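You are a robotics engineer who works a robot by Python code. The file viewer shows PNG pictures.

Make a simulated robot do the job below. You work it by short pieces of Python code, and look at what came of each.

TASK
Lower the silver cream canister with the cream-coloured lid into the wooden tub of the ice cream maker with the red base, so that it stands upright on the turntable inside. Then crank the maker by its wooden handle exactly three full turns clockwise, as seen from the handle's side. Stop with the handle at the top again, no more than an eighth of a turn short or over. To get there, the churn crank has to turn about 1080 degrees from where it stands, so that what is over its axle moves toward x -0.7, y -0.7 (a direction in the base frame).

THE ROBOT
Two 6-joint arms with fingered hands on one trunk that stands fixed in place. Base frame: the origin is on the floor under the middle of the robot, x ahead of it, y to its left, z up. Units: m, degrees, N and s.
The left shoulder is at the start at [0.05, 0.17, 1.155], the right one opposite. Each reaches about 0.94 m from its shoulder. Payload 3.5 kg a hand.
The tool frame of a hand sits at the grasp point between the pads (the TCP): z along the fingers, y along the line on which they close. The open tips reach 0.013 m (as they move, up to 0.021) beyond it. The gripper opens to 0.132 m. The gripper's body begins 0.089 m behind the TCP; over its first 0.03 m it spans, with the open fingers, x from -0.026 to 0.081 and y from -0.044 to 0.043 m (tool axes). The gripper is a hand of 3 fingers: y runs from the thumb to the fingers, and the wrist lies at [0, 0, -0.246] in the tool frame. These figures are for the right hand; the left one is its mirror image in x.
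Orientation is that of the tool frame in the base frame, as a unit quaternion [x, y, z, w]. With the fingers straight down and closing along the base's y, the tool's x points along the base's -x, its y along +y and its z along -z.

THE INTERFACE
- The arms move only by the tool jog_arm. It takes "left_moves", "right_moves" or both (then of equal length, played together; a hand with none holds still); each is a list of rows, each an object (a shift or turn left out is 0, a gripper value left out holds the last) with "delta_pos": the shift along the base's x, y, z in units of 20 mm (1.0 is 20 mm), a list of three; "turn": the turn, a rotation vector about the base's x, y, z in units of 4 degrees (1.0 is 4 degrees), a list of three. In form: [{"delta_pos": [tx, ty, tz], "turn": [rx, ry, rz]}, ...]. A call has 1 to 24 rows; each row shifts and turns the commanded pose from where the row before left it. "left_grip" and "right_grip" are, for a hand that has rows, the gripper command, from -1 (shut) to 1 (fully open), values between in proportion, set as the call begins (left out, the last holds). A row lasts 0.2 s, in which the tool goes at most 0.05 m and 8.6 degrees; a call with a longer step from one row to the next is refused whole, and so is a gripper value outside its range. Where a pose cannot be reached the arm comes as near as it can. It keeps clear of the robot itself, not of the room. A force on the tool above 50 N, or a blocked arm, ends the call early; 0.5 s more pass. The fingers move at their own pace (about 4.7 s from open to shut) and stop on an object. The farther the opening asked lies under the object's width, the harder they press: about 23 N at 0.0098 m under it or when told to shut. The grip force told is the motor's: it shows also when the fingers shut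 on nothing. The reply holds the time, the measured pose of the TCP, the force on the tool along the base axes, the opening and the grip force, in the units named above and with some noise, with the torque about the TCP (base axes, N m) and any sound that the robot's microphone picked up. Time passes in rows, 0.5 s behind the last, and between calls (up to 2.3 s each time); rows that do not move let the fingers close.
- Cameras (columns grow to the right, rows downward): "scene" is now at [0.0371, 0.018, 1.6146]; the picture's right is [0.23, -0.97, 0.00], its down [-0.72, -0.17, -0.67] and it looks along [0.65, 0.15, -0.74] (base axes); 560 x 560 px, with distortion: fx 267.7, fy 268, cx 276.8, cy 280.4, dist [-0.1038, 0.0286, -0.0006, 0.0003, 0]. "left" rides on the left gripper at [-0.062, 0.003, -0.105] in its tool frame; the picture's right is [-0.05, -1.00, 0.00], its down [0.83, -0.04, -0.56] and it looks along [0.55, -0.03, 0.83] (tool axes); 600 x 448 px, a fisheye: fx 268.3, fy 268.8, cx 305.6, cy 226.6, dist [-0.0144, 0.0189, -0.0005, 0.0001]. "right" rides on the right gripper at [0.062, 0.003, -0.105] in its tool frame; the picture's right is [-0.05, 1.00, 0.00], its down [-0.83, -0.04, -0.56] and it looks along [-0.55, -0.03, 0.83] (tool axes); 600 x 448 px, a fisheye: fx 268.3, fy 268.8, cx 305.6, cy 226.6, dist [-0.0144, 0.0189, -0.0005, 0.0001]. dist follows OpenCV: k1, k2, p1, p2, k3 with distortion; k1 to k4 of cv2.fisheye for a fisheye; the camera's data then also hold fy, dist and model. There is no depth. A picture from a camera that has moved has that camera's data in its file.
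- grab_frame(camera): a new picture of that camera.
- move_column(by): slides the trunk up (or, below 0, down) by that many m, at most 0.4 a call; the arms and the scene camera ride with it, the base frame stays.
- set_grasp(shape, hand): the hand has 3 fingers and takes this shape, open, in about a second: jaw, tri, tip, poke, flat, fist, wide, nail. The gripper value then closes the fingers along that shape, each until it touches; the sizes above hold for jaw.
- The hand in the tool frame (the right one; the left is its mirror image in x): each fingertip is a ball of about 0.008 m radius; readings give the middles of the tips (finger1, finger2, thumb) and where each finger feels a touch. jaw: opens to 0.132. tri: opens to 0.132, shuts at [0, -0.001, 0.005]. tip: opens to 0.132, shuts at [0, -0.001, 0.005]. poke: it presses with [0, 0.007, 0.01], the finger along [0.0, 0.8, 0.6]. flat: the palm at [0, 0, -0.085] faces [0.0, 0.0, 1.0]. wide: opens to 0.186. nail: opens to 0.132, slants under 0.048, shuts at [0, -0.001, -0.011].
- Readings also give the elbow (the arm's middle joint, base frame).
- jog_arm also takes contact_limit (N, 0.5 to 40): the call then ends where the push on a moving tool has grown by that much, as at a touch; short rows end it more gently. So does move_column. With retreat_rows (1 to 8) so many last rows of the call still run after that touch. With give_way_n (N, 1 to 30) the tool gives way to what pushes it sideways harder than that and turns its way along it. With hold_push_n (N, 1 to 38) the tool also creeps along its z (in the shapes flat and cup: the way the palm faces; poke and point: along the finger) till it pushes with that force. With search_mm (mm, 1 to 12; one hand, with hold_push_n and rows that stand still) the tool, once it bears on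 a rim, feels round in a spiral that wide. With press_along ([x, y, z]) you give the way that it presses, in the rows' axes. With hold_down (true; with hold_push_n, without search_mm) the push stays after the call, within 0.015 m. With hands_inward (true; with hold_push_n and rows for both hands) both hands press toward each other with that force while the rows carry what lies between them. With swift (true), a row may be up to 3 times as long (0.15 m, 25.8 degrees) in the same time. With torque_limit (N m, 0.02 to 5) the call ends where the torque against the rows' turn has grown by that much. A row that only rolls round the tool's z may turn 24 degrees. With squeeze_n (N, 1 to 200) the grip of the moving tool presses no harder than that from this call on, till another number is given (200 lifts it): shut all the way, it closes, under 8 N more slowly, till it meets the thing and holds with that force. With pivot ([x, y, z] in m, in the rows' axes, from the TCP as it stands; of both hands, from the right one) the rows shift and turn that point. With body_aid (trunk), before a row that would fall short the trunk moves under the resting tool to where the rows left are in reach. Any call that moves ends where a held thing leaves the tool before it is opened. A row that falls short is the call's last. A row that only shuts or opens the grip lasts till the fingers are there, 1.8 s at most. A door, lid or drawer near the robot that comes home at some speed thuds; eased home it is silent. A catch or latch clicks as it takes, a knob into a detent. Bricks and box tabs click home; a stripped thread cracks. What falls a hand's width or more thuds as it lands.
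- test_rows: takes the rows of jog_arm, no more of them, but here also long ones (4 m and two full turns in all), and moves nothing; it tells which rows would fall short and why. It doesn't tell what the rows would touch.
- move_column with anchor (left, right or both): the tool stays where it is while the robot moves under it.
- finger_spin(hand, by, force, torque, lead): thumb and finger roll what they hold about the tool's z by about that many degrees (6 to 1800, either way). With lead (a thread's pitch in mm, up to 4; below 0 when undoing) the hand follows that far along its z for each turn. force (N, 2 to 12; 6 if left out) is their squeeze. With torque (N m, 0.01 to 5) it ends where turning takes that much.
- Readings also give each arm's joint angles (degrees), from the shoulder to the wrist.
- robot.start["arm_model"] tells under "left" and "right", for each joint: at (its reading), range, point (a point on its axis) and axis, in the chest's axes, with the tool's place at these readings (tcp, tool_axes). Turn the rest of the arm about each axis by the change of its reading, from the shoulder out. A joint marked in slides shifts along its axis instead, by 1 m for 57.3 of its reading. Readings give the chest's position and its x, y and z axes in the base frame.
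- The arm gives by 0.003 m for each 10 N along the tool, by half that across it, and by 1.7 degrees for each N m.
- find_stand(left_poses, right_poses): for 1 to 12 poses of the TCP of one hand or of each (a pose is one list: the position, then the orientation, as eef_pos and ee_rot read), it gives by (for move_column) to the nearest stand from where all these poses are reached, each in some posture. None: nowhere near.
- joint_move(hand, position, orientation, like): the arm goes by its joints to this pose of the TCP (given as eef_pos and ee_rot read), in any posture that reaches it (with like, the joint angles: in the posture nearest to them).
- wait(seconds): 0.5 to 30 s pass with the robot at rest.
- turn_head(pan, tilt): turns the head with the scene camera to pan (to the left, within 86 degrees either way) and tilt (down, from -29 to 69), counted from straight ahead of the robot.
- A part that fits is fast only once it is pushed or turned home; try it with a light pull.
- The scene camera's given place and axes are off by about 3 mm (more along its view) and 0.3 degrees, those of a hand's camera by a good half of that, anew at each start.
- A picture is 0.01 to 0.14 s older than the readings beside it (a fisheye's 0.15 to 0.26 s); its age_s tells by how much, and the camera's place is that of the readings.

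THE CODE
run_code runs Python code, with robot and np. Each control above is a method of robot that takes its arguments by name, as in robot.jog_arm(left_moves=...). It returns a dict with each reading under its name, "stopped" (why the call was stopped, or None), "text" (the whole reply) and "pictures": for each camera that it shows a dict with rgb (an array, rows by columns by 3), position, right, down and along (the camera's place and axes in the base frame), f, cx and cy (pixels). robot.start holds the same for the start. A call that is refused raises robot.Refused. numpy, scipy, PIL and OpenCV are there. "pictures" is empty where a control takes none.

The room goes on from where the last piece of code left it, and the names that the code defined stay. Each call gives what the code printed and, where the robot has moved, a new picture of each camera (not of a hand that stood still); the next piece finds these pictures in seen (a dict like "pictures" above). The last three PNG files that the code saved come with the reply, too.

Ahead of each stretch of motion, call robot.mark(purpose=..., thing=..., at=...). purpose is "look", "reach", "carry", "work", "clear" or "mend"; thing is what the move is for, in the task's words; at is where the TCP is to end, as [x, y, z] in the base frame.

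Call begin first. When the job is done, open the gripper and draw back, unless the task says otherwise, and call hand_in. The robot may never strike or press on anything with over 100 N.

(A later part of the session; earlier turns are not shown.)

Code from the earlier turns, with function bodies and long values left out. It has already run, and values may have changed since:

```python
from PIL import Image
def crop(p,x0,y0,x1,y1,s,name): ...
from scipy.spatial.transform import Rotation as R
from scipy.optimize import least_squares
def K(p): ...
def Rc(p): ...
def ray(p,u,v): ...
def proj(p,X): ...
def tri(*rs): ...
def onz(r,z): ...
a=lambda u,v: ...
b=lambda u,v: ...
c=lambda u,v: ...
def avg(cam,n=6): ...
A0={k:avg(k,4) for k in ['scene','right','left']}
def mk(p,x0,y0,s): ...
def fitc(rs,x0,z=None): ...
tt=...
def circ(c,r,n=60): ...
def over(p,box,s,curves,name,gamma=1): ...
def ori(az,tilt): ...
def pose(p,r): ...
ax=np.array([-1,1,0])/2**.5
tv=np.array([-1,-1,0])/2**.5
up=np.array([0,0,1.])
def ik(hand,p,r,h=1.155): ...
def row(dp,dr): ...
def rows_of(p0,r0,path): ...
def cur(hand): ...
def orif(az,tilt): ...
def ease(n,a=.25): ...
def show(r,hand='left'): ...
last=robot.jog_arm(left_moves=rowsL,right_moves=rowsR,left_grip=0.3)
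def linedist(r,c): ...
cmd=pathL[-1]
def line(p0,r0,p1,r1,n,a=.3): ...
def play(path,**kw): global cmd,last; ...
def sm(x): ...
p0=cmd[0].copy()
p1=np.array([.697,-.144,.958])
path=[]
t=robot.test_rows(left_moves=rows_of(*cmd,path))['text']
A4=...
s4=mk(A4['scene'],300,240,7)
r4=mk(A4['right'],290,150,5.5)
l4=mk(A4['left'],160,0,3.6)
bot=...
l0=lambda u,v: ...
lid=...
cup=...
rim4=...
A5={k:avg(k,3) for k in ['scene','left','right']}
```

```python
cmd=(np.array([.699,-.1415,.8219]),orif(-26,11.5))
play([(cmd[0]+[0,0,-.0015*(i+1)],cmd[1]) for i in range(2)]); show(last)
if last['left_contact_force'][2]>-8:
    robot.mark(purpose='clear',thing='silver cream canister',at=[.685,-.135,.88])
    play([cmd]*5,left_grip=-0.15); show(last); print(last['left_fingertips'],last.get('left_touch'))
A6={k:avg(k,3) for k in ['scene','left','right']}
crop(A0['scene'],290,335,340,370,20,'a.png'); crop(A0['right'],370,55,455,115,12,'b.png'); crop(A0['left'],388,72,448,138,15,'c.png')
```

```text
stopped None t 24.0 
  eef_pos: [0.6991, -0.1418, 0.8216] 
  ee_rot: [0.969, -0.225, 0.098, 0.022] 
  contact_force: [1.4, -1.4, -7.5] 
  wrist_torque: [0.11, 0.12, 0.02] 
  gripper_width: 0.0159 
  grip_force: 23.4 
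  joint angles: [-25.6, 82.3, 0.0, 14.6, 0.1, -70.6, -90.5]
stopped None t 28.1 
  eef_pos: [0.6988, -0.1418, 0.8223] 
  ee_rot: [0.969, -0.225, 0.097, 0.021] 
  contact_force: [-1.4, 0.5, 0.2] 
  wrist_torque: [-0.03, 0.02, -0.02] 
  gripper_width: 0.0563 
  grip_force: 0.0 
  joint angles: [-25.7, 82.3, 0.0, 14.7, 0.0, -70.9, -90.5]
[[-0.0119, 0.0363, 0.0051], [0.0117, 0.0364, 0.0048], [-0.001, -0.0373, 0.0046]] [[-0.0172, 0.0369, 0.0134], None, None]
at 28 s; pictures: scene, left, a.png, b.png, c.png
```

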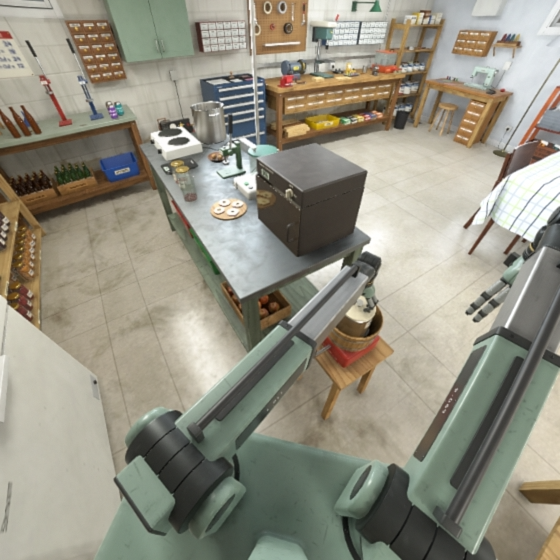

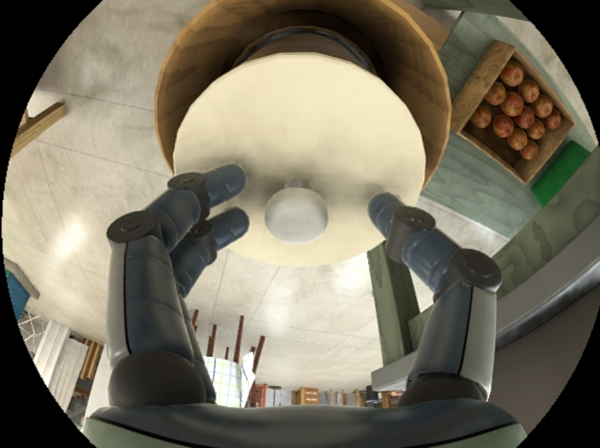

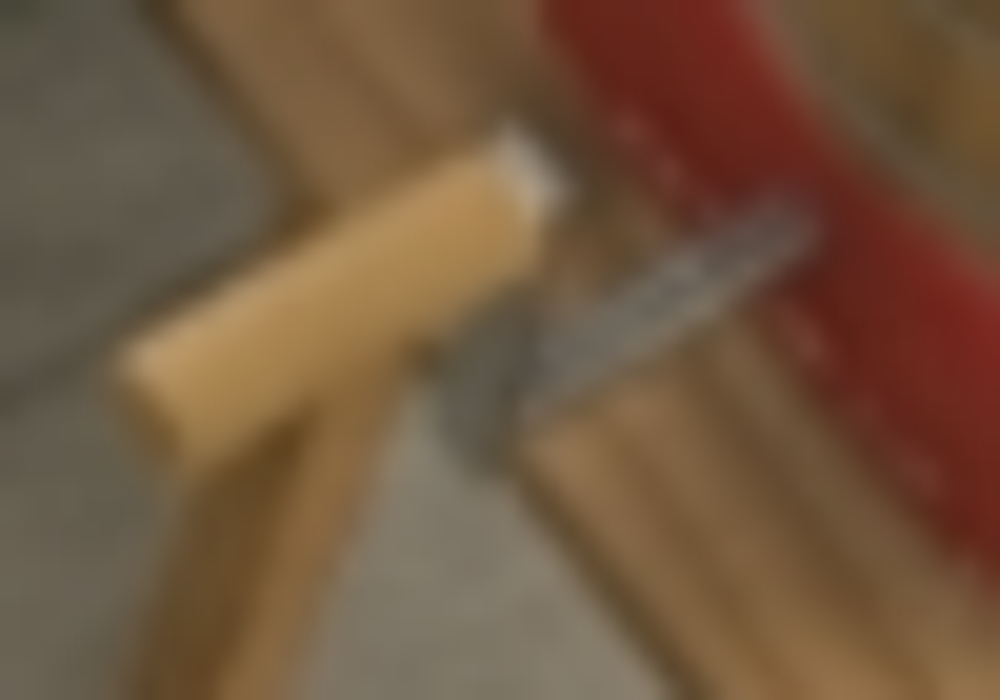

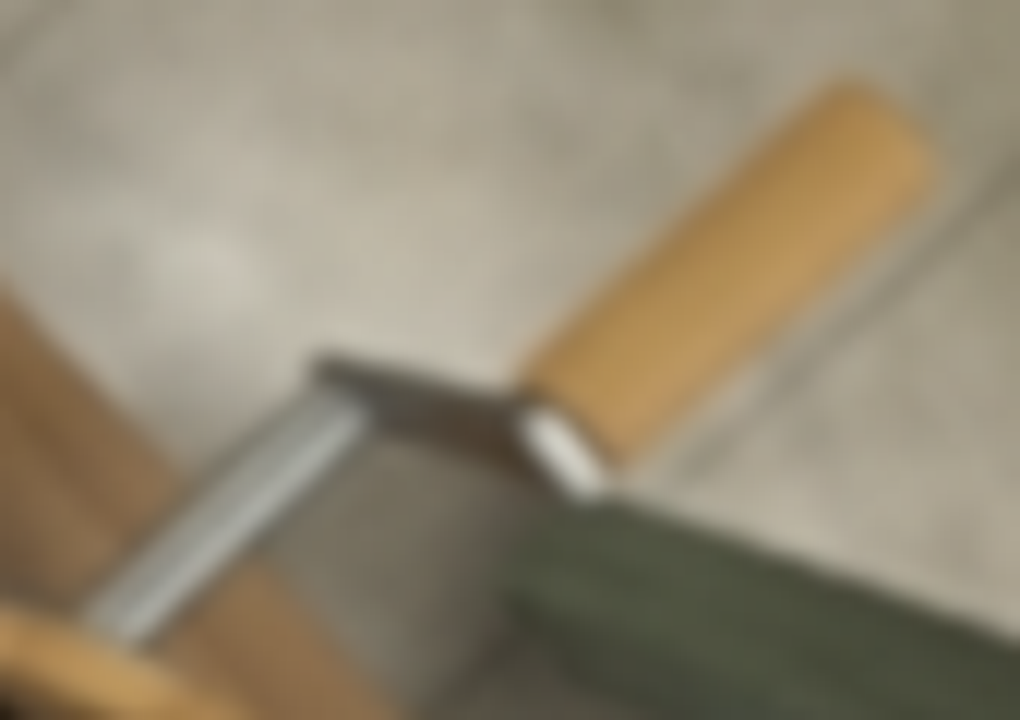

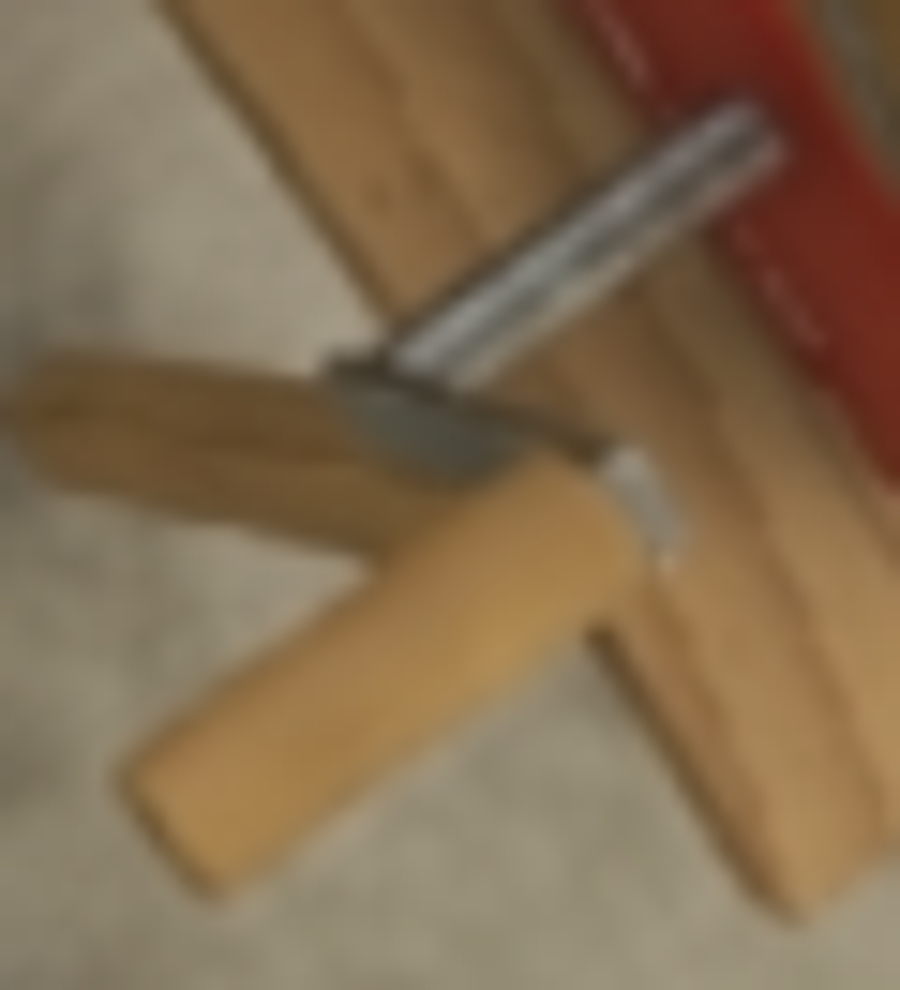

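```python
sa=mk(A0['scene'],290,335,20); rb=mk(A0['right'],370,55,12); lc=mk(A0['left'],388,72,15)
Hs=[sa(140,338),sa(300,240),sa(470,150),sa(220,462),sa(440,325),sa(510,278),rb(530,365),rb(680,222),rb(820,90),rb(650,450),rb(790,322),rb(925,200),lc(135,752),lc(330,608),lc(510,468),lc(245,892),lc(410,765),lc(560,640)]
As=[sa(590,315),sa(750,212),sa(560,420),sa(790,272),rb(100,590),rb(280,408),rb(160,630),rb(350,445),lc(410,335),lc(560,222),lc(720,108),lc(480,385),lc(620,282),lc(770,178),r4(590,252),r4(690,232),r4(600,279),r4(695,257)]
def geo(x):
    a_=np.array([np.cos(x[0]),np.sin(x[0]),0]); t_=np.cross(up,a_); return a_,t_
def ld(r,p,a_):
    n=np.cross(r[1],a_); return abs((p-r[0])@n/np.linalg.norm(n))
O=np.array([.565,-.014,0])
def f(x):
    a_,t_=geo(x)
    return [ld(r,O+x[1]*t_+x[2]*up,a_)-x[3] for r in Hs]+[ld(r,O+x[4]*t_+x[5]*up,a_)-x[6] for r in As]
s=least_squares(f,[2.356,0,.684,.012,0,.583,.007]); print(np.degrees(s.x[0]),s.x,np.abs(s.fun).max(),geo(s.x))
print('arm top',tri(sa(530,170),rb(560,450),lc(650,503)))
C=np.array([.532,.019,.583])
def oric(tilt,lean): return R.from_rotvec(ax*np.radians(lean))*orif(-45,tilt)
for tilt,lean in ((0,0),(5,0),(8,0),(8,8),(10,8),(5,5)):
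    for h in (1.005,.975,.955,.905):
        v=np.array([ik('left',C+.1*(np.cos(t)*up+np.sin(t)*tv),oric(tilt,lean),h) for t in np.arange(36)*np.pi/18])
        print(tilt,lean,h,'min elev',v[:,1].min().round(1),'dist',v[:,2].min().round(3),v[:,2].max().round(3))
```

```text
135.83928990000481 [ 2.3708 -0.0012  0.6824  0.0128  0.0004  0.5857  0.0071] 0.003580333615592772 (array([-0.7174,  0.6967,  0.    ]), array([-0.6967, -0.7174,  0.    ]))
arm top (array([ 0.5669, -0.0154,  0.6916]), array([0.0021, 0.0024, 0.0015]))
0 0 1.005 min elev -28.9 dist 0.487 0.595
0 0 0.975 min elev -26.2 dist 0.481 0.584
0 0 0.955 min elev -24.3 dist 0.477 0.578
0 0 0.905 min elev -19.3 dist 0.471 0.566
5 0 1.005 min elev -29.9 dist 0.468 0.58
5 0 0.975 min elev -27.2 dist 0.461 0.569
5 0 0.955 min elev -25.2 dist 0.457 0.562
5 0 0.905 min elev -20.1 dist 0.451 0.549
8 0 1.005 min elev -30.7 dist 0.457 0.571
8 0 0.975 min elev -27.9 dist 0.45 0.56
8 0 0.955 min elev -25.9 dist 0.446 0.553
8 0 0.905 min elev -20.8 dist 0.439 0.54
8 8 1.005 min elev -30.1 dist 0.47 0.591
8 8 0.975 min elev -27.3 dist 0.463 0.58
8 8 0.955 min elev -25.4 dist 0.459 0.574
8 8 0.905 min elev -20.3 dist 0.451 0.561
10 8 1.005 min elev -30.6 dist 0.463 0.586
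10 8 0.975 min elev -27.8 dist 0.455 0.575
10 8 0.955 min elev -25.8 dist 0.451 0.568
10 8 0.905 min elev -20.8 dist 0.443 0.555
5 5 1.005 min elev -29.5 dist 0.476 0.592
5 5 0.975 min elev -26.8 dist 0.469 0.581
5 5 0.955 min elev -24.9 dist 0.465 0.575
5 5 0.905 min elev -19.9 dist 0.458 0.562
at 28 s; pictures: none, as the robot has not moved
```

```python
ax,tv=geo(s.x); AZ=np.degrees(s.x[0])-180
G=O+.052*ax
p0,r0=cmd; p1=np.array([G[0],G[1],.91])
path=[]
for u in ease(14,.35):
    w=sm((u-.1)/.9)*.5+.5*np.clip((u-.1)/.9,0,1); p=p0+(p1-p0)*w; p[2]=p0[2]+(p1[2]-p0[2])*(1-(1-u)**3)
    path.append((p,orif(-26+(AZ+26)*w,11.5*(1-w))))
t=robot.test_rows(left_moves=rows_of(*cmd,path))['text']; print(t)
if t.startswith('every'):
    robot.mark(purpose='reach',thing='wooden handle of the churn crank',at=[float(G[0]),float(G[1]),.685])
    play(path,left_grip=-0.1); show(last)
    last=robot.move_column(by=-0.16); print(last['text'])
    cmd=(cmd[0]+[0,0,-.16],cmd[1])
    A7={k:avg(k,3) for k in ['scene','left','right']}
    seg=lambda p,s0,s1,n=12: np.array([p+ax*q for q in np.linspace(s0,s1,n)])
    over(A7['left'],(180,20,440,320),3.5,[seg(O+.6824*up,0,.087),seg(O+.5857*up,-.09,0)],'a.png')
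```

```text
every row is in reach
left fingertips at the last pose, as now bent (base frame): [[0.493, 0.004, 0.905], [0.511, -0.013, 0.905], [0.553, 0.048, 0.906]]
stopped None t 31.3 
  eef_pos: [0.5263, 0.0227, 0.9104] 
  ee_rot: [0.927, -0.376, 0.0, 0.001] 
  contact_force: [-0.7, 1.2, 0.4] 
  wrist_torque: [-0.02, 0.01, 0.04] 
  gripper_width: 0.0595 
  grip_force: 0.0 
  joint angles: [-17.1, 90.2, 0.0, 4.6, 0.1, -90.3, -117.1]
time: 33.7
left_eef_pos: [0.5271, 0.0208, 0.7518]
left_ee_rot: [0.927, -0.376, 0.0, 0.001]
left_contact_force: [0.0, -0.2, 0.6]
left_wrist_torque: [-0.03, -0.02, 0.01]
left_gripper_width: 0.0595
left_grip_force: 0.0
left_shape: jaw
left_fingertips: [[-0.0123, 0.0375, 0.0048], [0.0124, 0.0386, 0.0048], [-0.0002, -0.0391, 0.005]]
left_joint angles: [-17.2, 90.3, 0.0, 4.6, 0.1, -90.4, -117.0]
left_elbow: [0.4324, 0.0491, 0.9964]
right_eef_pos: [0.5216, -0.4208, 0.9593]
right_ee_rot: [-0.3, 0.954, 0.001, 0.0]
right_contact_force: [-0.4, -0.3, 0.5]
right_wrist_torque: [0.01, 0.01, 0.04]
right_gripper_width: 0.1319
right_grip_force: 0.0
right_shape: jaw
right_fingertips: [[0.0118, 0.0738, 0.0046], [-0.0114, 0.0741, 0.0047], [-0.0002, -0.0745, 0.0043]]
right_joint angles: [28.0, 111.6, 0.0, 8.8, 0.1, -111.7, -153.0]
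right_elbow: [0.439, -0.3787, 1.1705]
trunk travel left (down, up): [-0.48, 0.23]
chest position: [-0.0009, 0.0008, 0.9948]
chest axes: [[1.0, 0.0, -0.0001], [0.0, 1.0, 0.0004], [0.0001, -0.0004, 1.0]]
head pan, tilt: [13.1, 47.8]
at 34 s; pictures: scene, right, left, a.png
```

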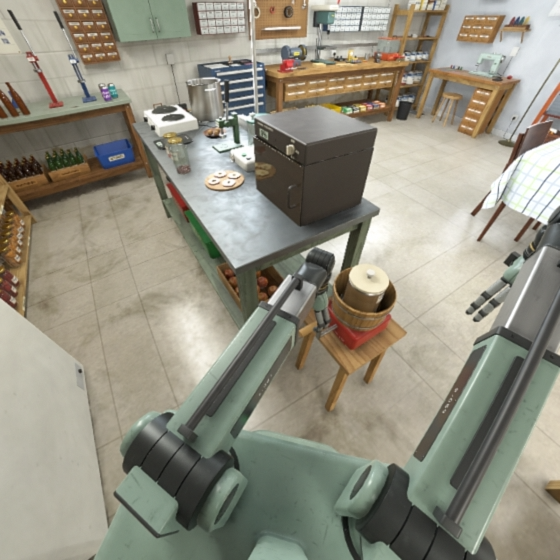

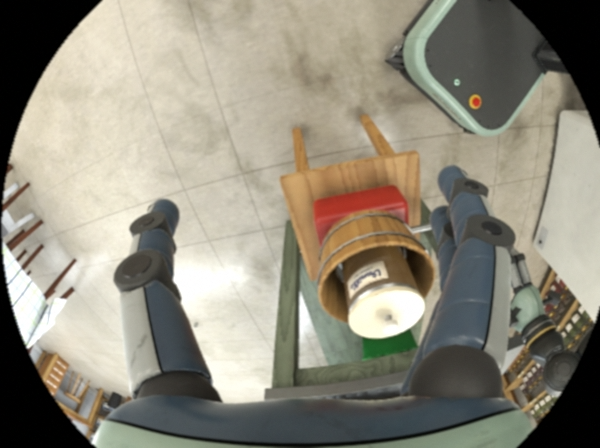

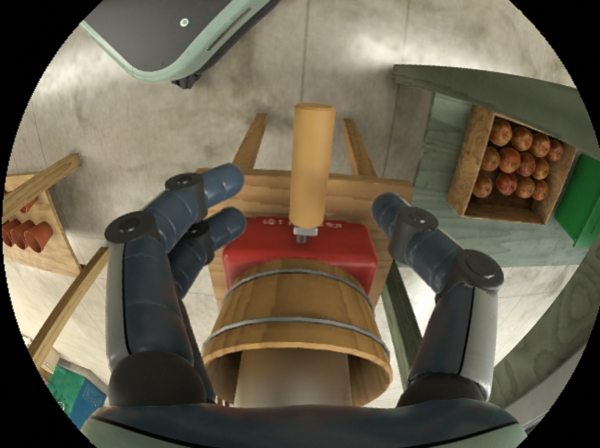

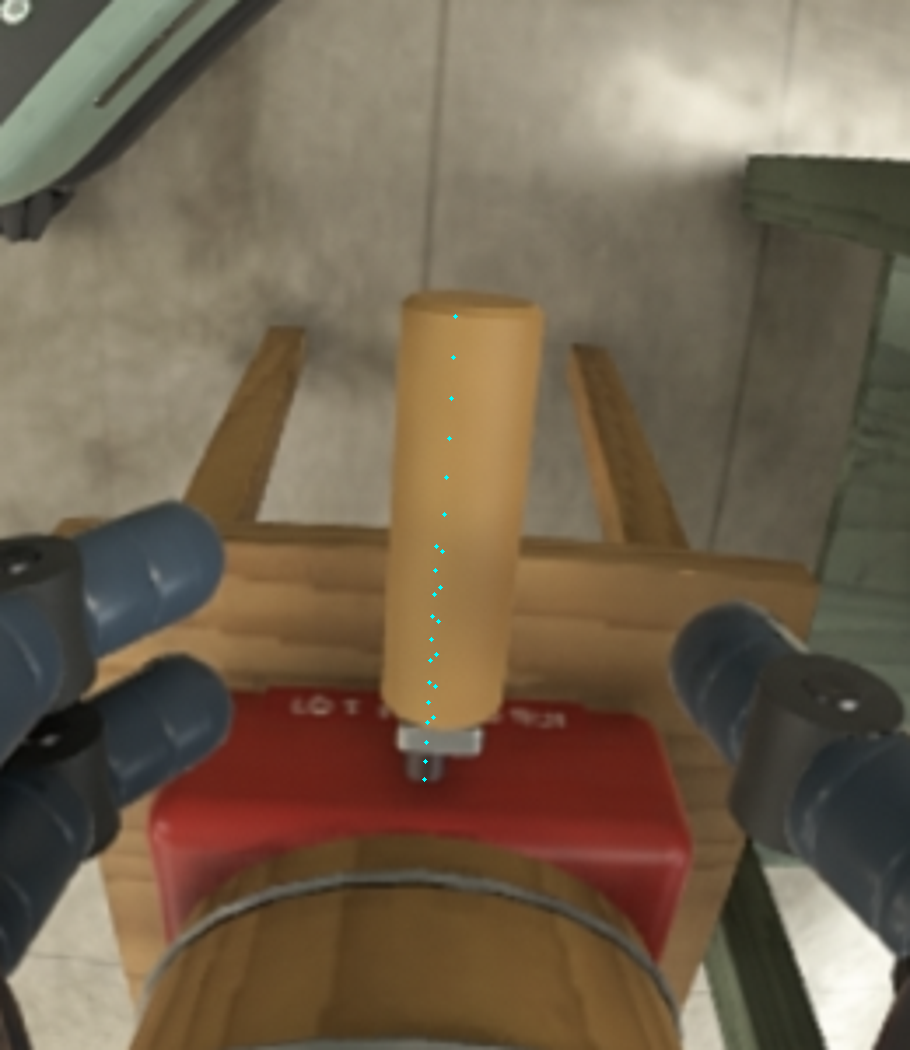

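```python
l7=mk(A7['left'],180,20,3.5)
H7=[l7(403,315),l7(392,500),l7(382,685),l7(543,322),l7(524,510),l7(502,700)]; A7r=[l7(407,765),l7(443,767)]
def wl(r,p,a_,rad): return (ld(r,p,a_)-rad)/(.001+.002*np.linalg.norm(p-r[0]))
def f(x):
    a_,t_=geo(x)
    return [wl(r,O+x[1]*t_+x[2]*up,a_,x[3]) for r in Hs+H7]+[wl(r,O+x[4]*t_+x[5]*up,a_,x[6]) for r in As+A7r]
s7=least_squares(f,s.x); print(np.degrees(s7.x[0]),s7.x,np.abs(s7.fun).max())
print('arm top',tri(sa(530,170),rb(560,450),lc(650,503),*[l7(440,742)]*6))
print('axle at base',tri(sa(795,232),lc(760,130),*[l7(425,768)]*4))
print('tip',tri(sa(155,410),rb(890,115),lc(175,830),*[l7(473,303)]*6))
e=onz(l7(800,566),.52)-onz(l7(75,519),.52); print('stool edge',np.degrees(np.arctan2(e[1],e[0])))
e=onz(l7(680,857),.625)-onz(l7(163,827),.625); print('base edge',np.degrees(np.arctan2(e[1],e[0])))
e=onz(l7(445,5),0)-onz(l7(427,280),0); print('floor line',np.degrees(np.arctan2(e[1],e[0])))
C=O+.052*ax+.5857*up
path=[(C+.097*(np.cos(t)*up+np.sin(t)*tv)+.002*up,cmd[1]) for t in np.arange(19)*np.pi/9]
print(robot.test_rows(left_moves=rows_of(*cmd,path))['text'])
cs=[circ([.702,-.149,.806],.067)]
over(A7['scene'],(310,250,420,370),8,cs,'a.png'); over(A7['right'],(300,180,450,350),6,cs,'b.png')
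```

```text
135.4373468341033 [ 2.3638 -0.0014  0.6814  0.0129 -0.      0.5852  0.007 ] 1.6480401731032222
arm top (array([ 0.5673, -0.0145,  0.6895]), array([0.0018, 0.0027, 0.0026, 0.0005, 0.0005, 0.0005, 0.0005, 0.0005, 0.0005]))
axle at base (array([ 0.6291, -0.0764,  0.5805]), array([0.0012, 0.0036, 0.0007, 0.0007, 0.0007, 0.0007]))
tip (array([0.5028, 0.0496, 0.6838]), array([0.0032, 0.0048, 0.004 , 0.0011, 0.0011, 0.0011, 0.0011, 0.0011, 0.0011]))
stool edge 44.718495301838225
base edge 44.57409411368742
floor line 135.14548250014292
every row is in reach
left fingertips at the last pose, as now bent (base frame): [[0.492, 0.004, 0.68], [0.509, -0.014, 0.68], [0.554, 0.05, 0.681]]
at 34 s; pictures: scene, a.png, b.png
```

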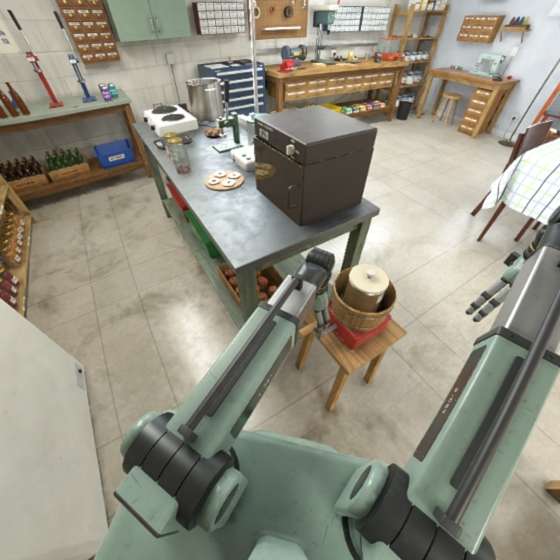

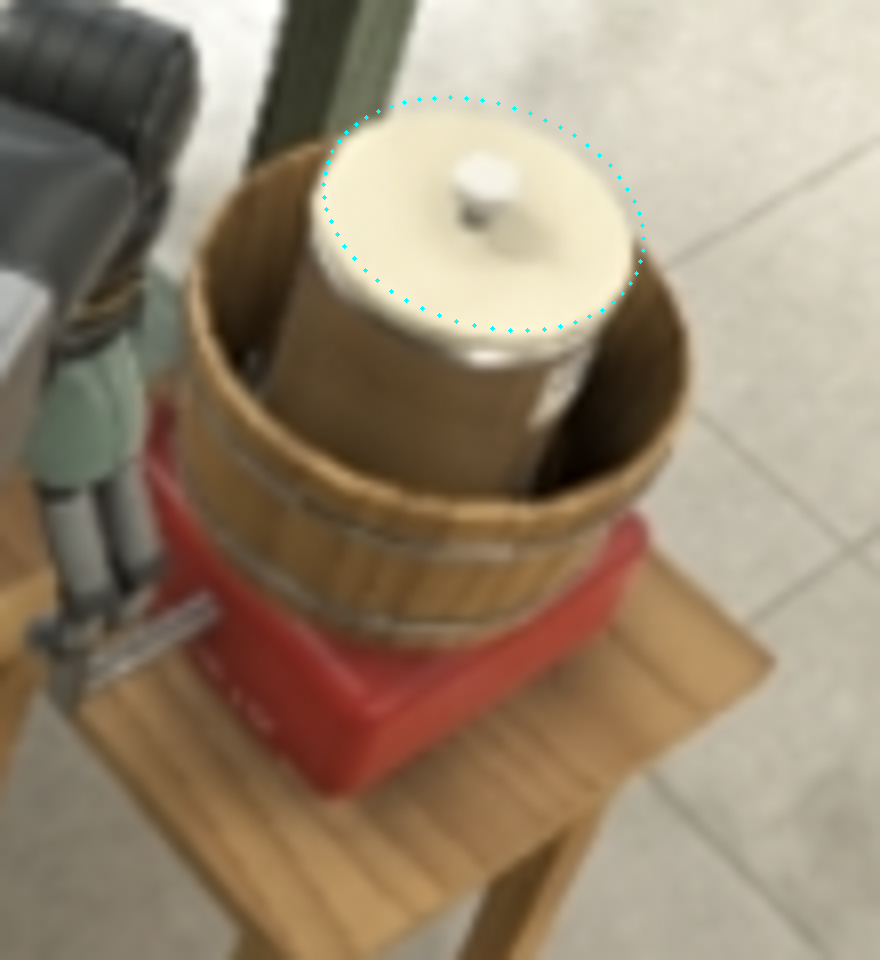

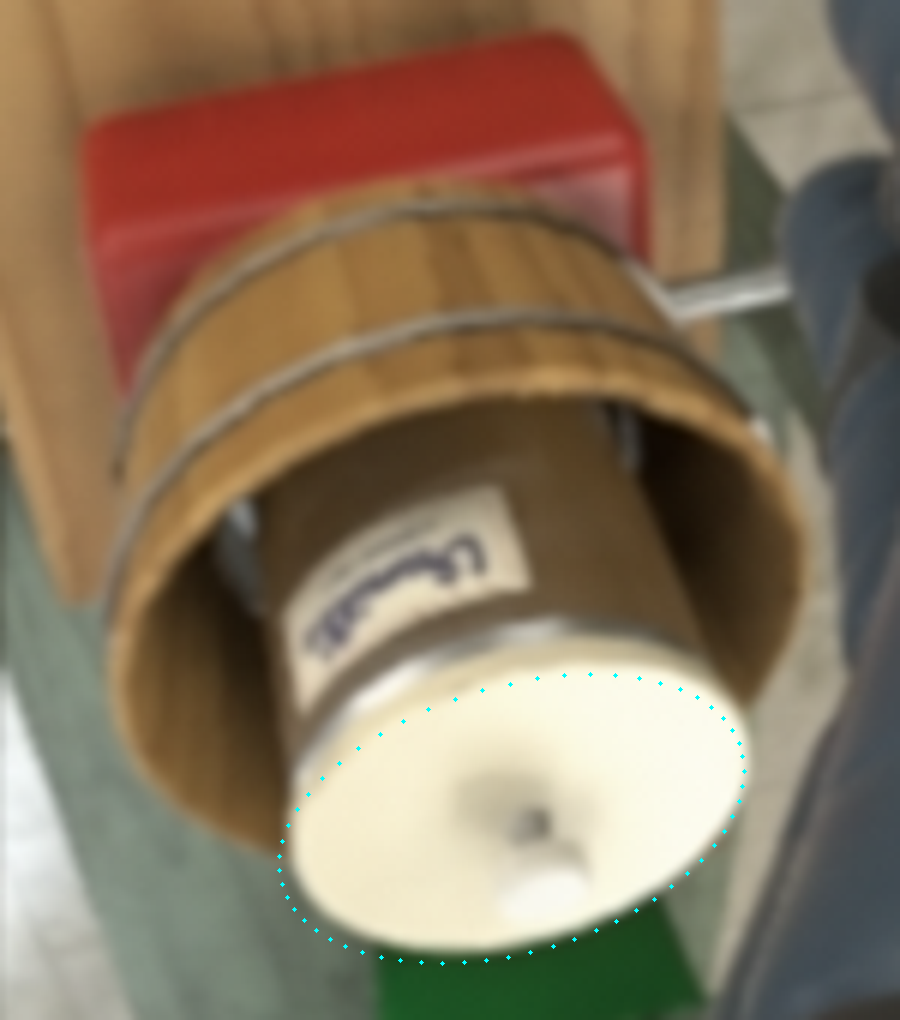

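```python
ax,tv=geo([np.radians(135.)])
Rk=orif(-45,0)
top=O+.052*ax-.0016*tv+.6835*up
play(line(*cmd,top,Rk,7,.4),left_grip=-0.3); show(last)
play([cmd]*7,left_grip=-1); show(last); print(last['left_fingertips'],last.get('left_touch'),last.get('left_mean force'))
```

```text
stopped None t 35.4 
  eef_pos: [0.528, 0.0244, 0.6846] 
  ee_rot: [0.925, -0.381, -0.002, 0.001] 
  contact_force: [0.0, 0.1, -0.1] 
  wrist_torque: [0.01, 0.0, -0.03] 
  gripper_width: 0.0461 
  grip_force: 0.1 
  joint angles: [-16.9, 82.6, 0.0, 4.8, 0.1, -82.8, -117.9]
stopped None t 38.7 
  eef_pos: [0.5288, 0.0251, 0.6826] 
  ee_rot: [0.925, -0.381, -0.002, 0.002] 
  contact_force: [-0.4, 0.8, 0.6] 
  wrist_torque: [-0.05, 0.03, 0.01] 
  gripper_width: 0.0198 
  grip_force: 23.7 
  joint angles: [-16.8, 82.5, 0.0, 4.9, 0.2, -82.7, -117.9]
[[-0.0114, 0.0171, 0.005], [0.0121, 0.0171, 0.0049], [-0.0002, -0.0174, 0.0023]] [[-0.0107, 0.0112, 0.003], [0.0117, 0.0121, 0.0028], [-0.0003, -0.011, 0.0022]] [-0.48, 0.13, -0.04]
at 39 s; pictures: scene, left
```

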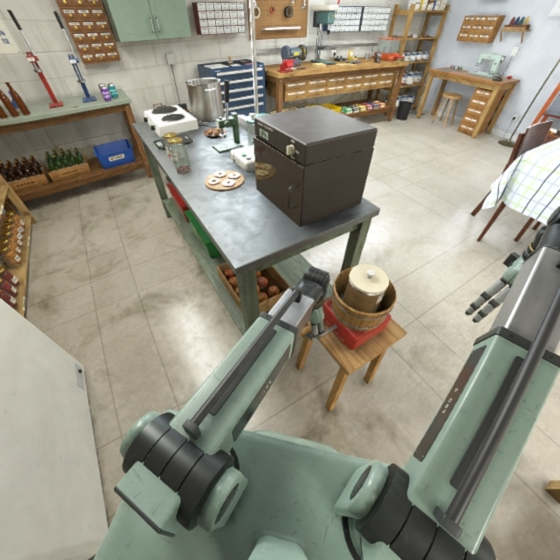

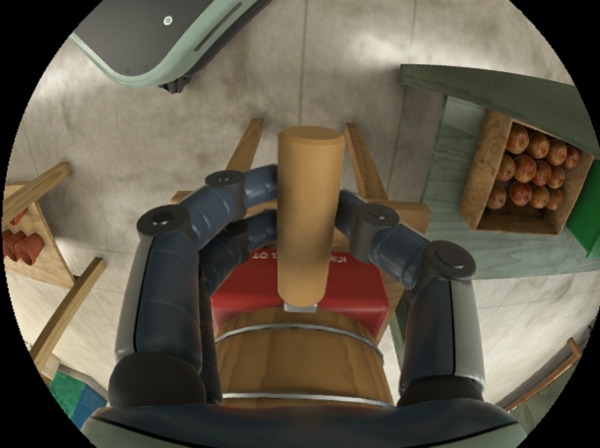

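```python
robot.mark(purpose='work',thing='wooden handle of the churn crank',at=[float(x) for x in top])
rad=.098; C=O+.052*ax-.0005*tv+(.6835-rad)*up
def cp(th): t=np.radians(th); return C+rad*(np.cos(t)*up+np.sin(t)*tv)
def rep():
    p=np.array(last['left_eef_pos'])-C; th=np.arctan2(p@tv,p@up); F=np.array(last['left_contact_force'])
    er=np.cos(th)*up+np.sin(th)*tv; et=-np.sin(th)*up+np.cos(th)*tv
    print(f"stop {last['stopped']} ang {np.degrees(th)%360:.1f} r {p@er:.4f} s {p@ax:.4f} Fr {F@er:.1f} Ft {F@et:.1f} Fa {F@ax:.1f} Tax {np.array(last['left_wrist_torque'])@ax:.2f} w {last['left_gripper_width']} g {last['left_grip_force']}")
    print('  ',last['left_fingertips'],last.get('left_touch'),[l for l in last['text'].split('\n') if 'sound' in l or 'heard' in l])
play([(cp(-.6+90.6*u),Rk) for u in ease(12,.25)]); rep()
A8={k:avg(k,3) for k in ['scene','left']}
over(A8['left'],(180,90,600,400),2.5,[seg(O+.584*up,-.09,0)],'a.png')
```

```text
stop stopped in row 12 (left hand): the held thing left the tool; the commanded pose is now the measured one ang 88.9 r 0.0974 s 0.0000 Fr -0.7 Ft 0.1 Fa 0.7 Tax 0.01 w 0.0034 g 2.9
   [[-0.0125, 0.0056, 0.0033], [0.0127, 0.0058, 0.0041], [-0.0004, -0.005, 0.0028]] None []
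at 42 s; pictures: scene, left, a.png
```

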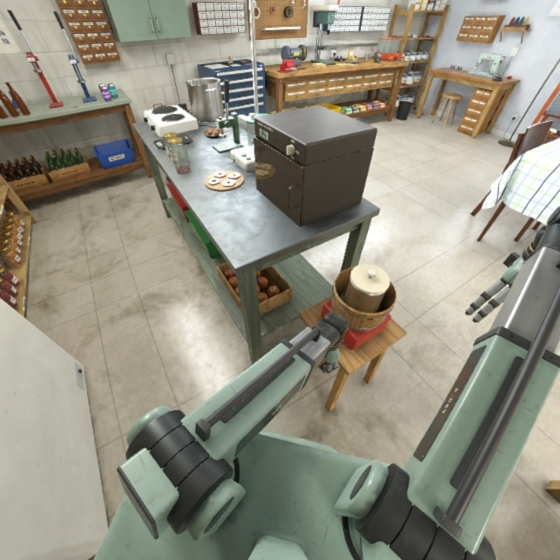

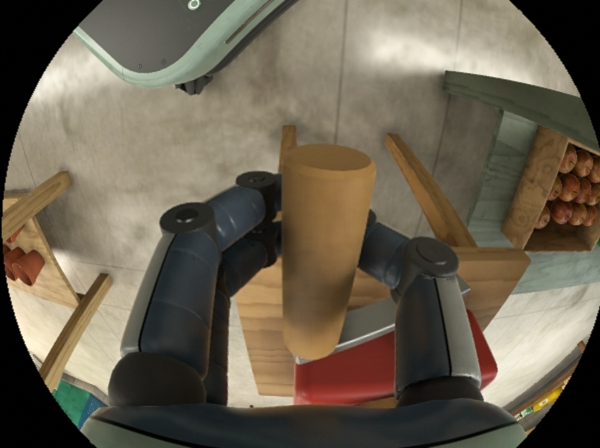

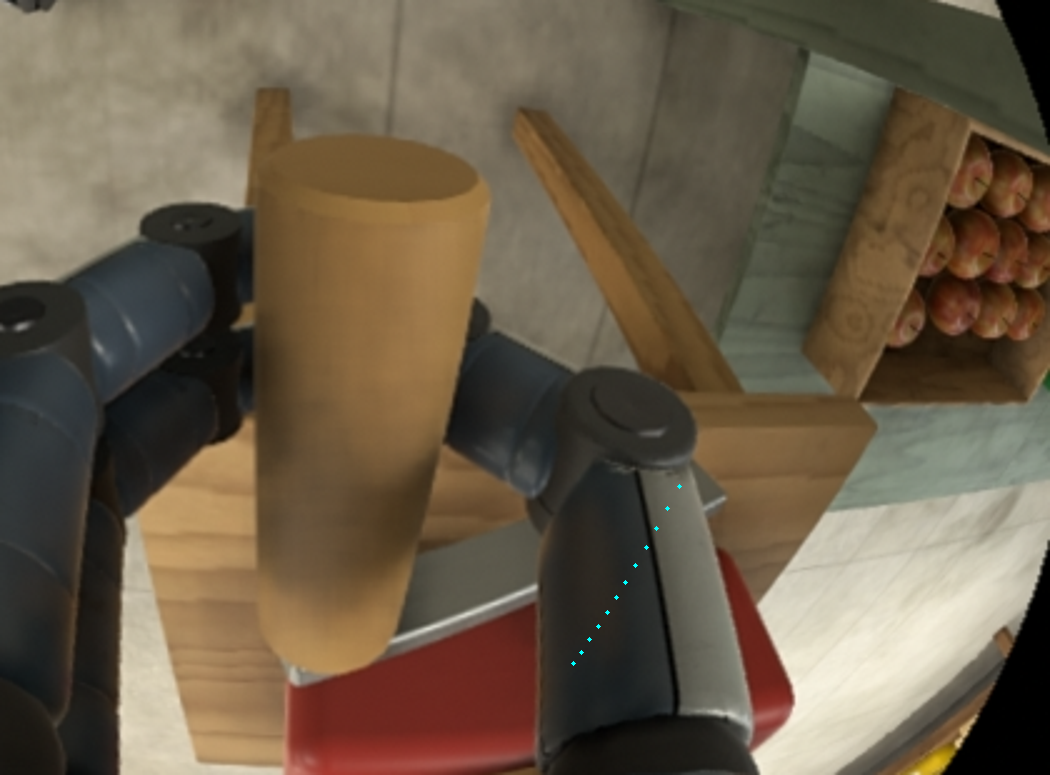

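```python
pT,rT=cur('left'); MT=rT.as_matrix()
l8=mk(A8['left'],180,90,2.5); l8f=lambda u,v: ray(A8['left'],u,v)
def intool(r,x):
    o=(r[0]-pT)@MT; d=r[1]@MT; return o+d*(x-o[0])/d[0]
print('finger1 joints',intool(l8(192,222),-.022),intool(l8f(183,217),-.023),intool(l8f(152,385),-.024))
print('thumb joints',intool(l8(632,410),-.012),intool(l8f(441,400),-.013))
print('finger1 inner',[intool(l8f(*q),-.012)[1:] for q in [(268,222),(240,240),(218,265),(207,310),(197,360),(197,400)]])
print('thumb inner',[intool(l8f(*q),0)[1:] for q in [(360,264),(390,286),(397,320),(396,370),(398,400)]])
print('palm edge',intool(l8f(300,404),-.02),intool(l8f(300,404),0))
def handle_angle(rs):
    f=lambda x:[ld(r,O+x[0]*tv+x[1]*up,ax)-.0129 for r in rs]
    p=np.array(last['left_eef_pos'])
    x=least_squares(f,[(p-O)@tv,p[2]+.04]).x; return x,np.degrees(np.arctan2(x[0],x[1]-.584)),np.hypot(x[0],x[1]-.584)
x,a_,r_=handle_angle([l8(256,230),l8(256,400),l8(258,590),l8(486,235),l8(452,400),l8(410,590)])
print(x,a_,r_,'in tool',(O+x[0]*tv+x[1]*up-pT)@MT)
crop(A8['left'],90,130,510,448,2.5,'a.png'); crop(A8['scene'],295,255,415,385,8,'b.png')
A8['right']=avg('right',3); crop(A8['right'],380,120,560,330,5,'c.png')
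```

```text
finger1 joints [-0.022   0.0191 -0.0181] [-0.023   0.0351 -0.0468] [-0.024   0.0237 -0.0927]
thumb joints [-0.012  -0.0387 -0.0446] [-0.013  -0.0242 -0.0905]
finger1 inner [array([ 0.0136, -0.0307]), array([ 0.0209, -0.0412]), array([ 0.0248, -0.0528]), array([ 0.0237, -0.0683]), array([ 0.0226, -0.0814]), array([ 0.0207, -0.0898])]
thumb inner [array([-0.0182, -0.0362]), array([-0.0267, -0.0468]), array([-0.0257, -0.0606]), array([-0.0218, -0.0766]), array([-0.0208, -0.0848])]
palm edge [-0.02    0.0024 -0.0912] [ 0.      0.0018 -0.0845]
[0.0925 0.6227] 67.3095838256933 0.1002563299414678 in tool [ 0.052  -0.0044 -0.0353]
at 42 s; pictures: a.png, b.png, c.png
```

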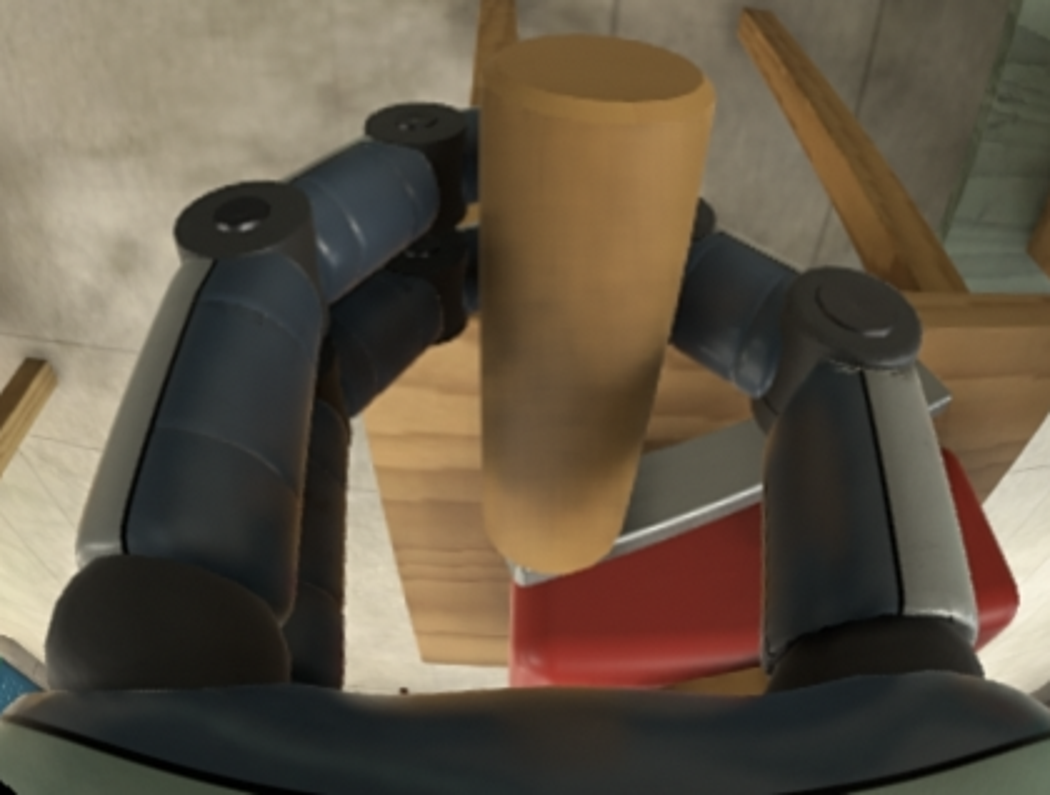

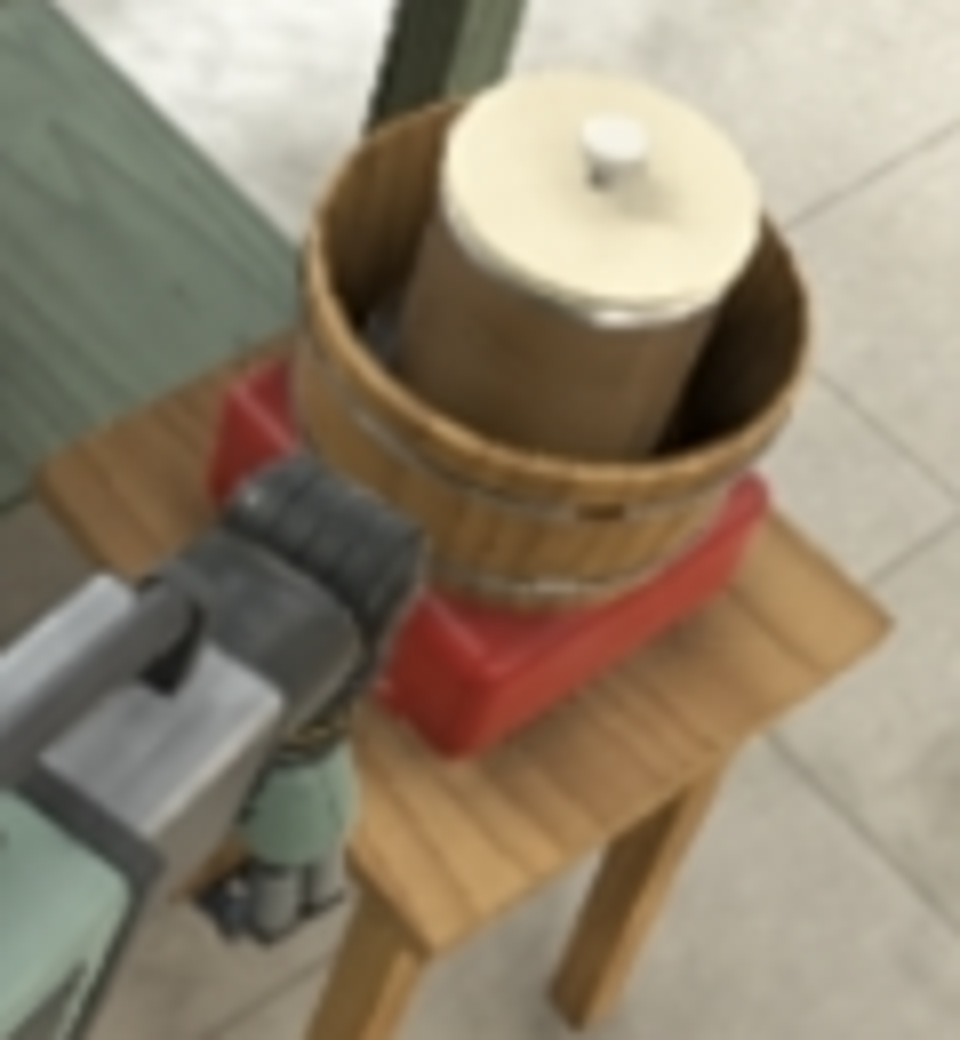

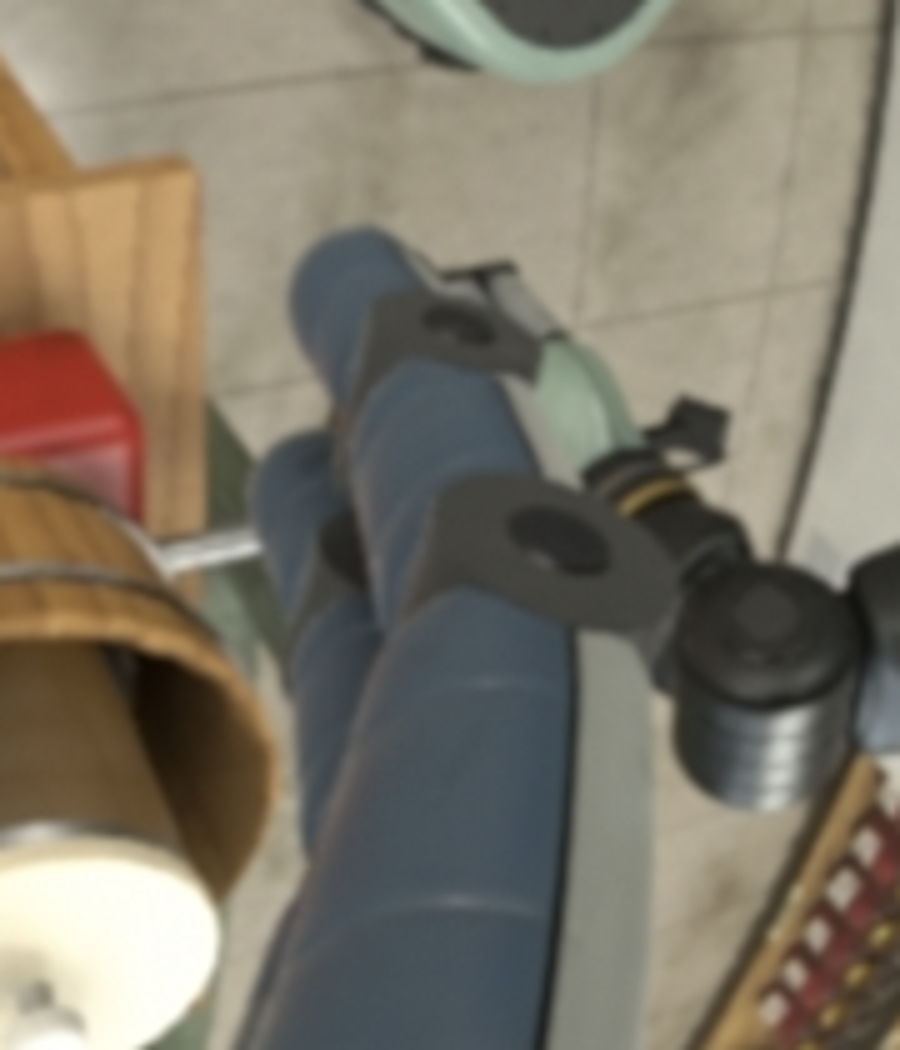

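```python
rad=.099; C0=O+.052*ax+.5835*up; ea,eb=.012,.021
def cage(th):
    t=np.radians(th); et,ez=np.cos(t),-np.sin(t); n=np.hypot(ea*et,eb*ez)
    return C0+rad*(np.cos(t)*up+np.sin(t)*tv)+(ea**2*et*tv+eb**2*ez*up)/n-.051*up
C=C0-.051*up
cmd=(cur('left')[0],cur('left')[1])
t=robot.test_rows(left_moves=rows_of(*cmd,[(cage(th),Rk) for th in np.arange(67,67+380,16)]))['text']; print(t)
if t.startswith('every'):
    th0=45; d0=cmd[0]-cage(th0); print(d0)
    path=[]
    for u in ease(19,.25):
        th=th0+(200-th0)*u
        p=cage(th) if th>=67 else cmd[0]+(cage(67)-cmd[0])*(th-th0)/(67-th0)
        path.append((p,Rk))
    robot.mark(purpose='work',thing='wooden handle of the churn crank',at=[float(x) for x in cage(1080)])
    play(path); rep()
```

```text
every row is in reach
left fingertips at the last pose, as now bent (base frame): [[0.447, -0.041, 0.533], [0.464, -0.058, 0.533], [0.464, -0.041, 0.534]]
[-0.0148 -0.0148  0.0031]
stop None ang 207.1 r 0.0941 s 0.0001 Fr 2.4 Ft -4.5 Fa 0.1 Tax -0.20 w 0.0001 g 2.7
   [[-0.0116, 0.0044, 0.0051], [0.0112, 0.0037, 0.0044], [-0.0006, -0.0055, 0.002]] [[-0.0119, 0.0262, -0.0361], [0.0111, 0.0259, -0.0355], None] []
at 46 s; pictures: scene, left
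```

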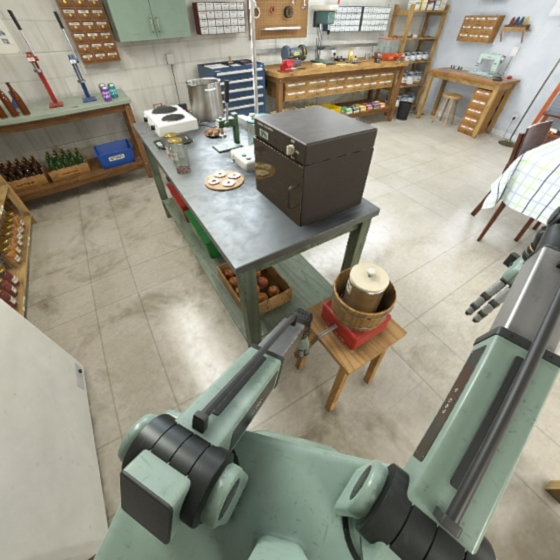

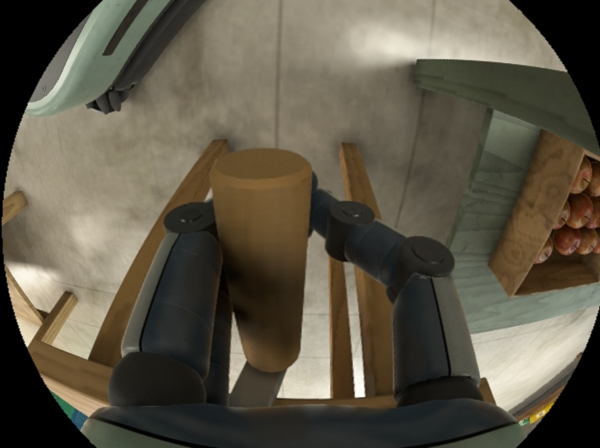

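```python
thc=200; shots=[]
for th1 in (495,795):
    play([(cage(thc+(th1-thc)*u),Rk) for u in ease(24,.12)]); rep()
    shots.append(robot.grab_frame(camera='left')['pictures']['left'])
    if last['stopped'] or np.linalg.norm(last['left_contact_force'])>18 or last['left_gripper_width']>.01: break
    thc=th1
    if np.linalg.norm(last['left_contact_force'])<1.5 and not last.get('left_touch'): break
print(thc)
Image.fromarray(np.hstack([q['rgb'] for q in shots])).save('a.png')
```

```text
stop None ang 143.8 r 0.1112 s 0.0006 Fr 5.7 Ft -4.9 Fa -0.6 Tax -0.59 w 0.0001 g 3.4
   [[-0.0116, 0.0044, 0.0051], [0.0112, 0.0037, 0.0044], [0.0, -0.0065, 0.0039]] [[-0.0113, 0.023, -0.082], [0.0119, 0.0233, -0.0813], None] []
stop None ang 86.6 r 0.0990 s -0.0009 Fr 3.2 Ft -4.9 Fa 0.1 Tax -0.34 w 0.0001 g 3.3
   [[-0.0123, 0.0047, 0.0036], [0.0126, 0.0028, 0.005], [0.0001, -0.0049, 0.0038]] None []
795
at 57 s; pictures: scene, left, a.png
```

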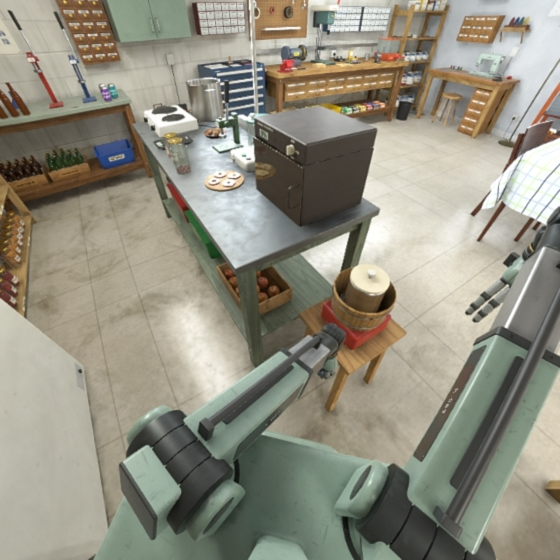

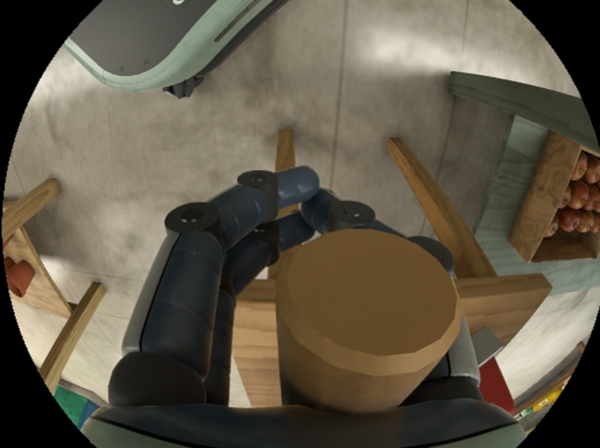

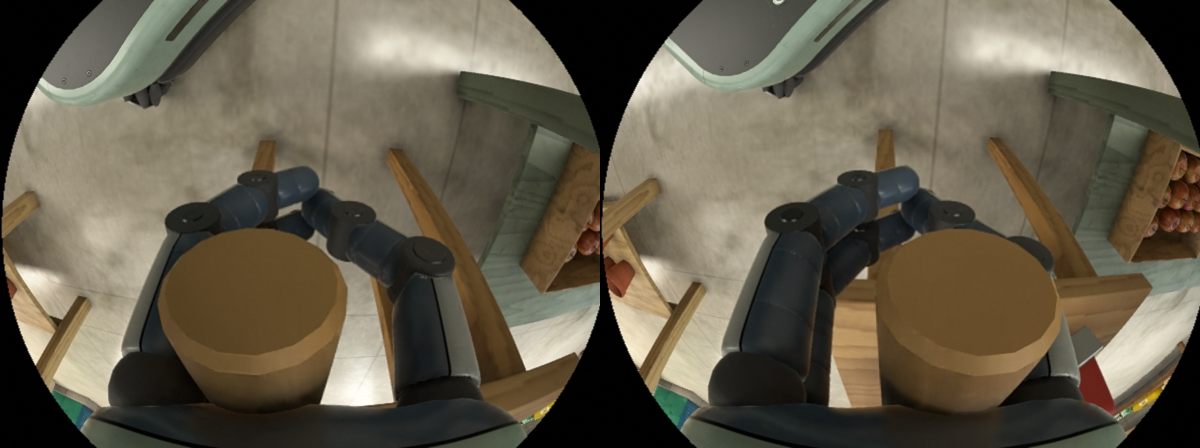

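```python
t_=(np.arange(24)+.5)/24; v=np.minimum(1,np.minimum(t_/.1,(1-t_)/.25)); uu=np.cumsum(v)/v.sum()
play([(cage(795+(1081-795)*u),Rk) for u in uu]); rep()
A9={k:avg(k,2) for k in ['left']}
over(A9['left'],(180,90,480,420),3,[seg(O+.6825*up,0,.088),seg(O+.584*up,-.09,0)],'a.png')
```

```text
stop None ang 6.5 r 0.1001 s 0.0008 Fr 2.1 Ft -3.8 Fa 0.1 Tax 0.16 w 0.0001 g 2.7
   [[-0.0117, 0.0028, 0.0045], [0.0114, 0.0031, 0.0043], [0.0003, -0.0068, 0.0031]] [None, None, [0.0001, -0.0276, -0.0553]] []
at 62 s; pictures: scene, left, a.png
```

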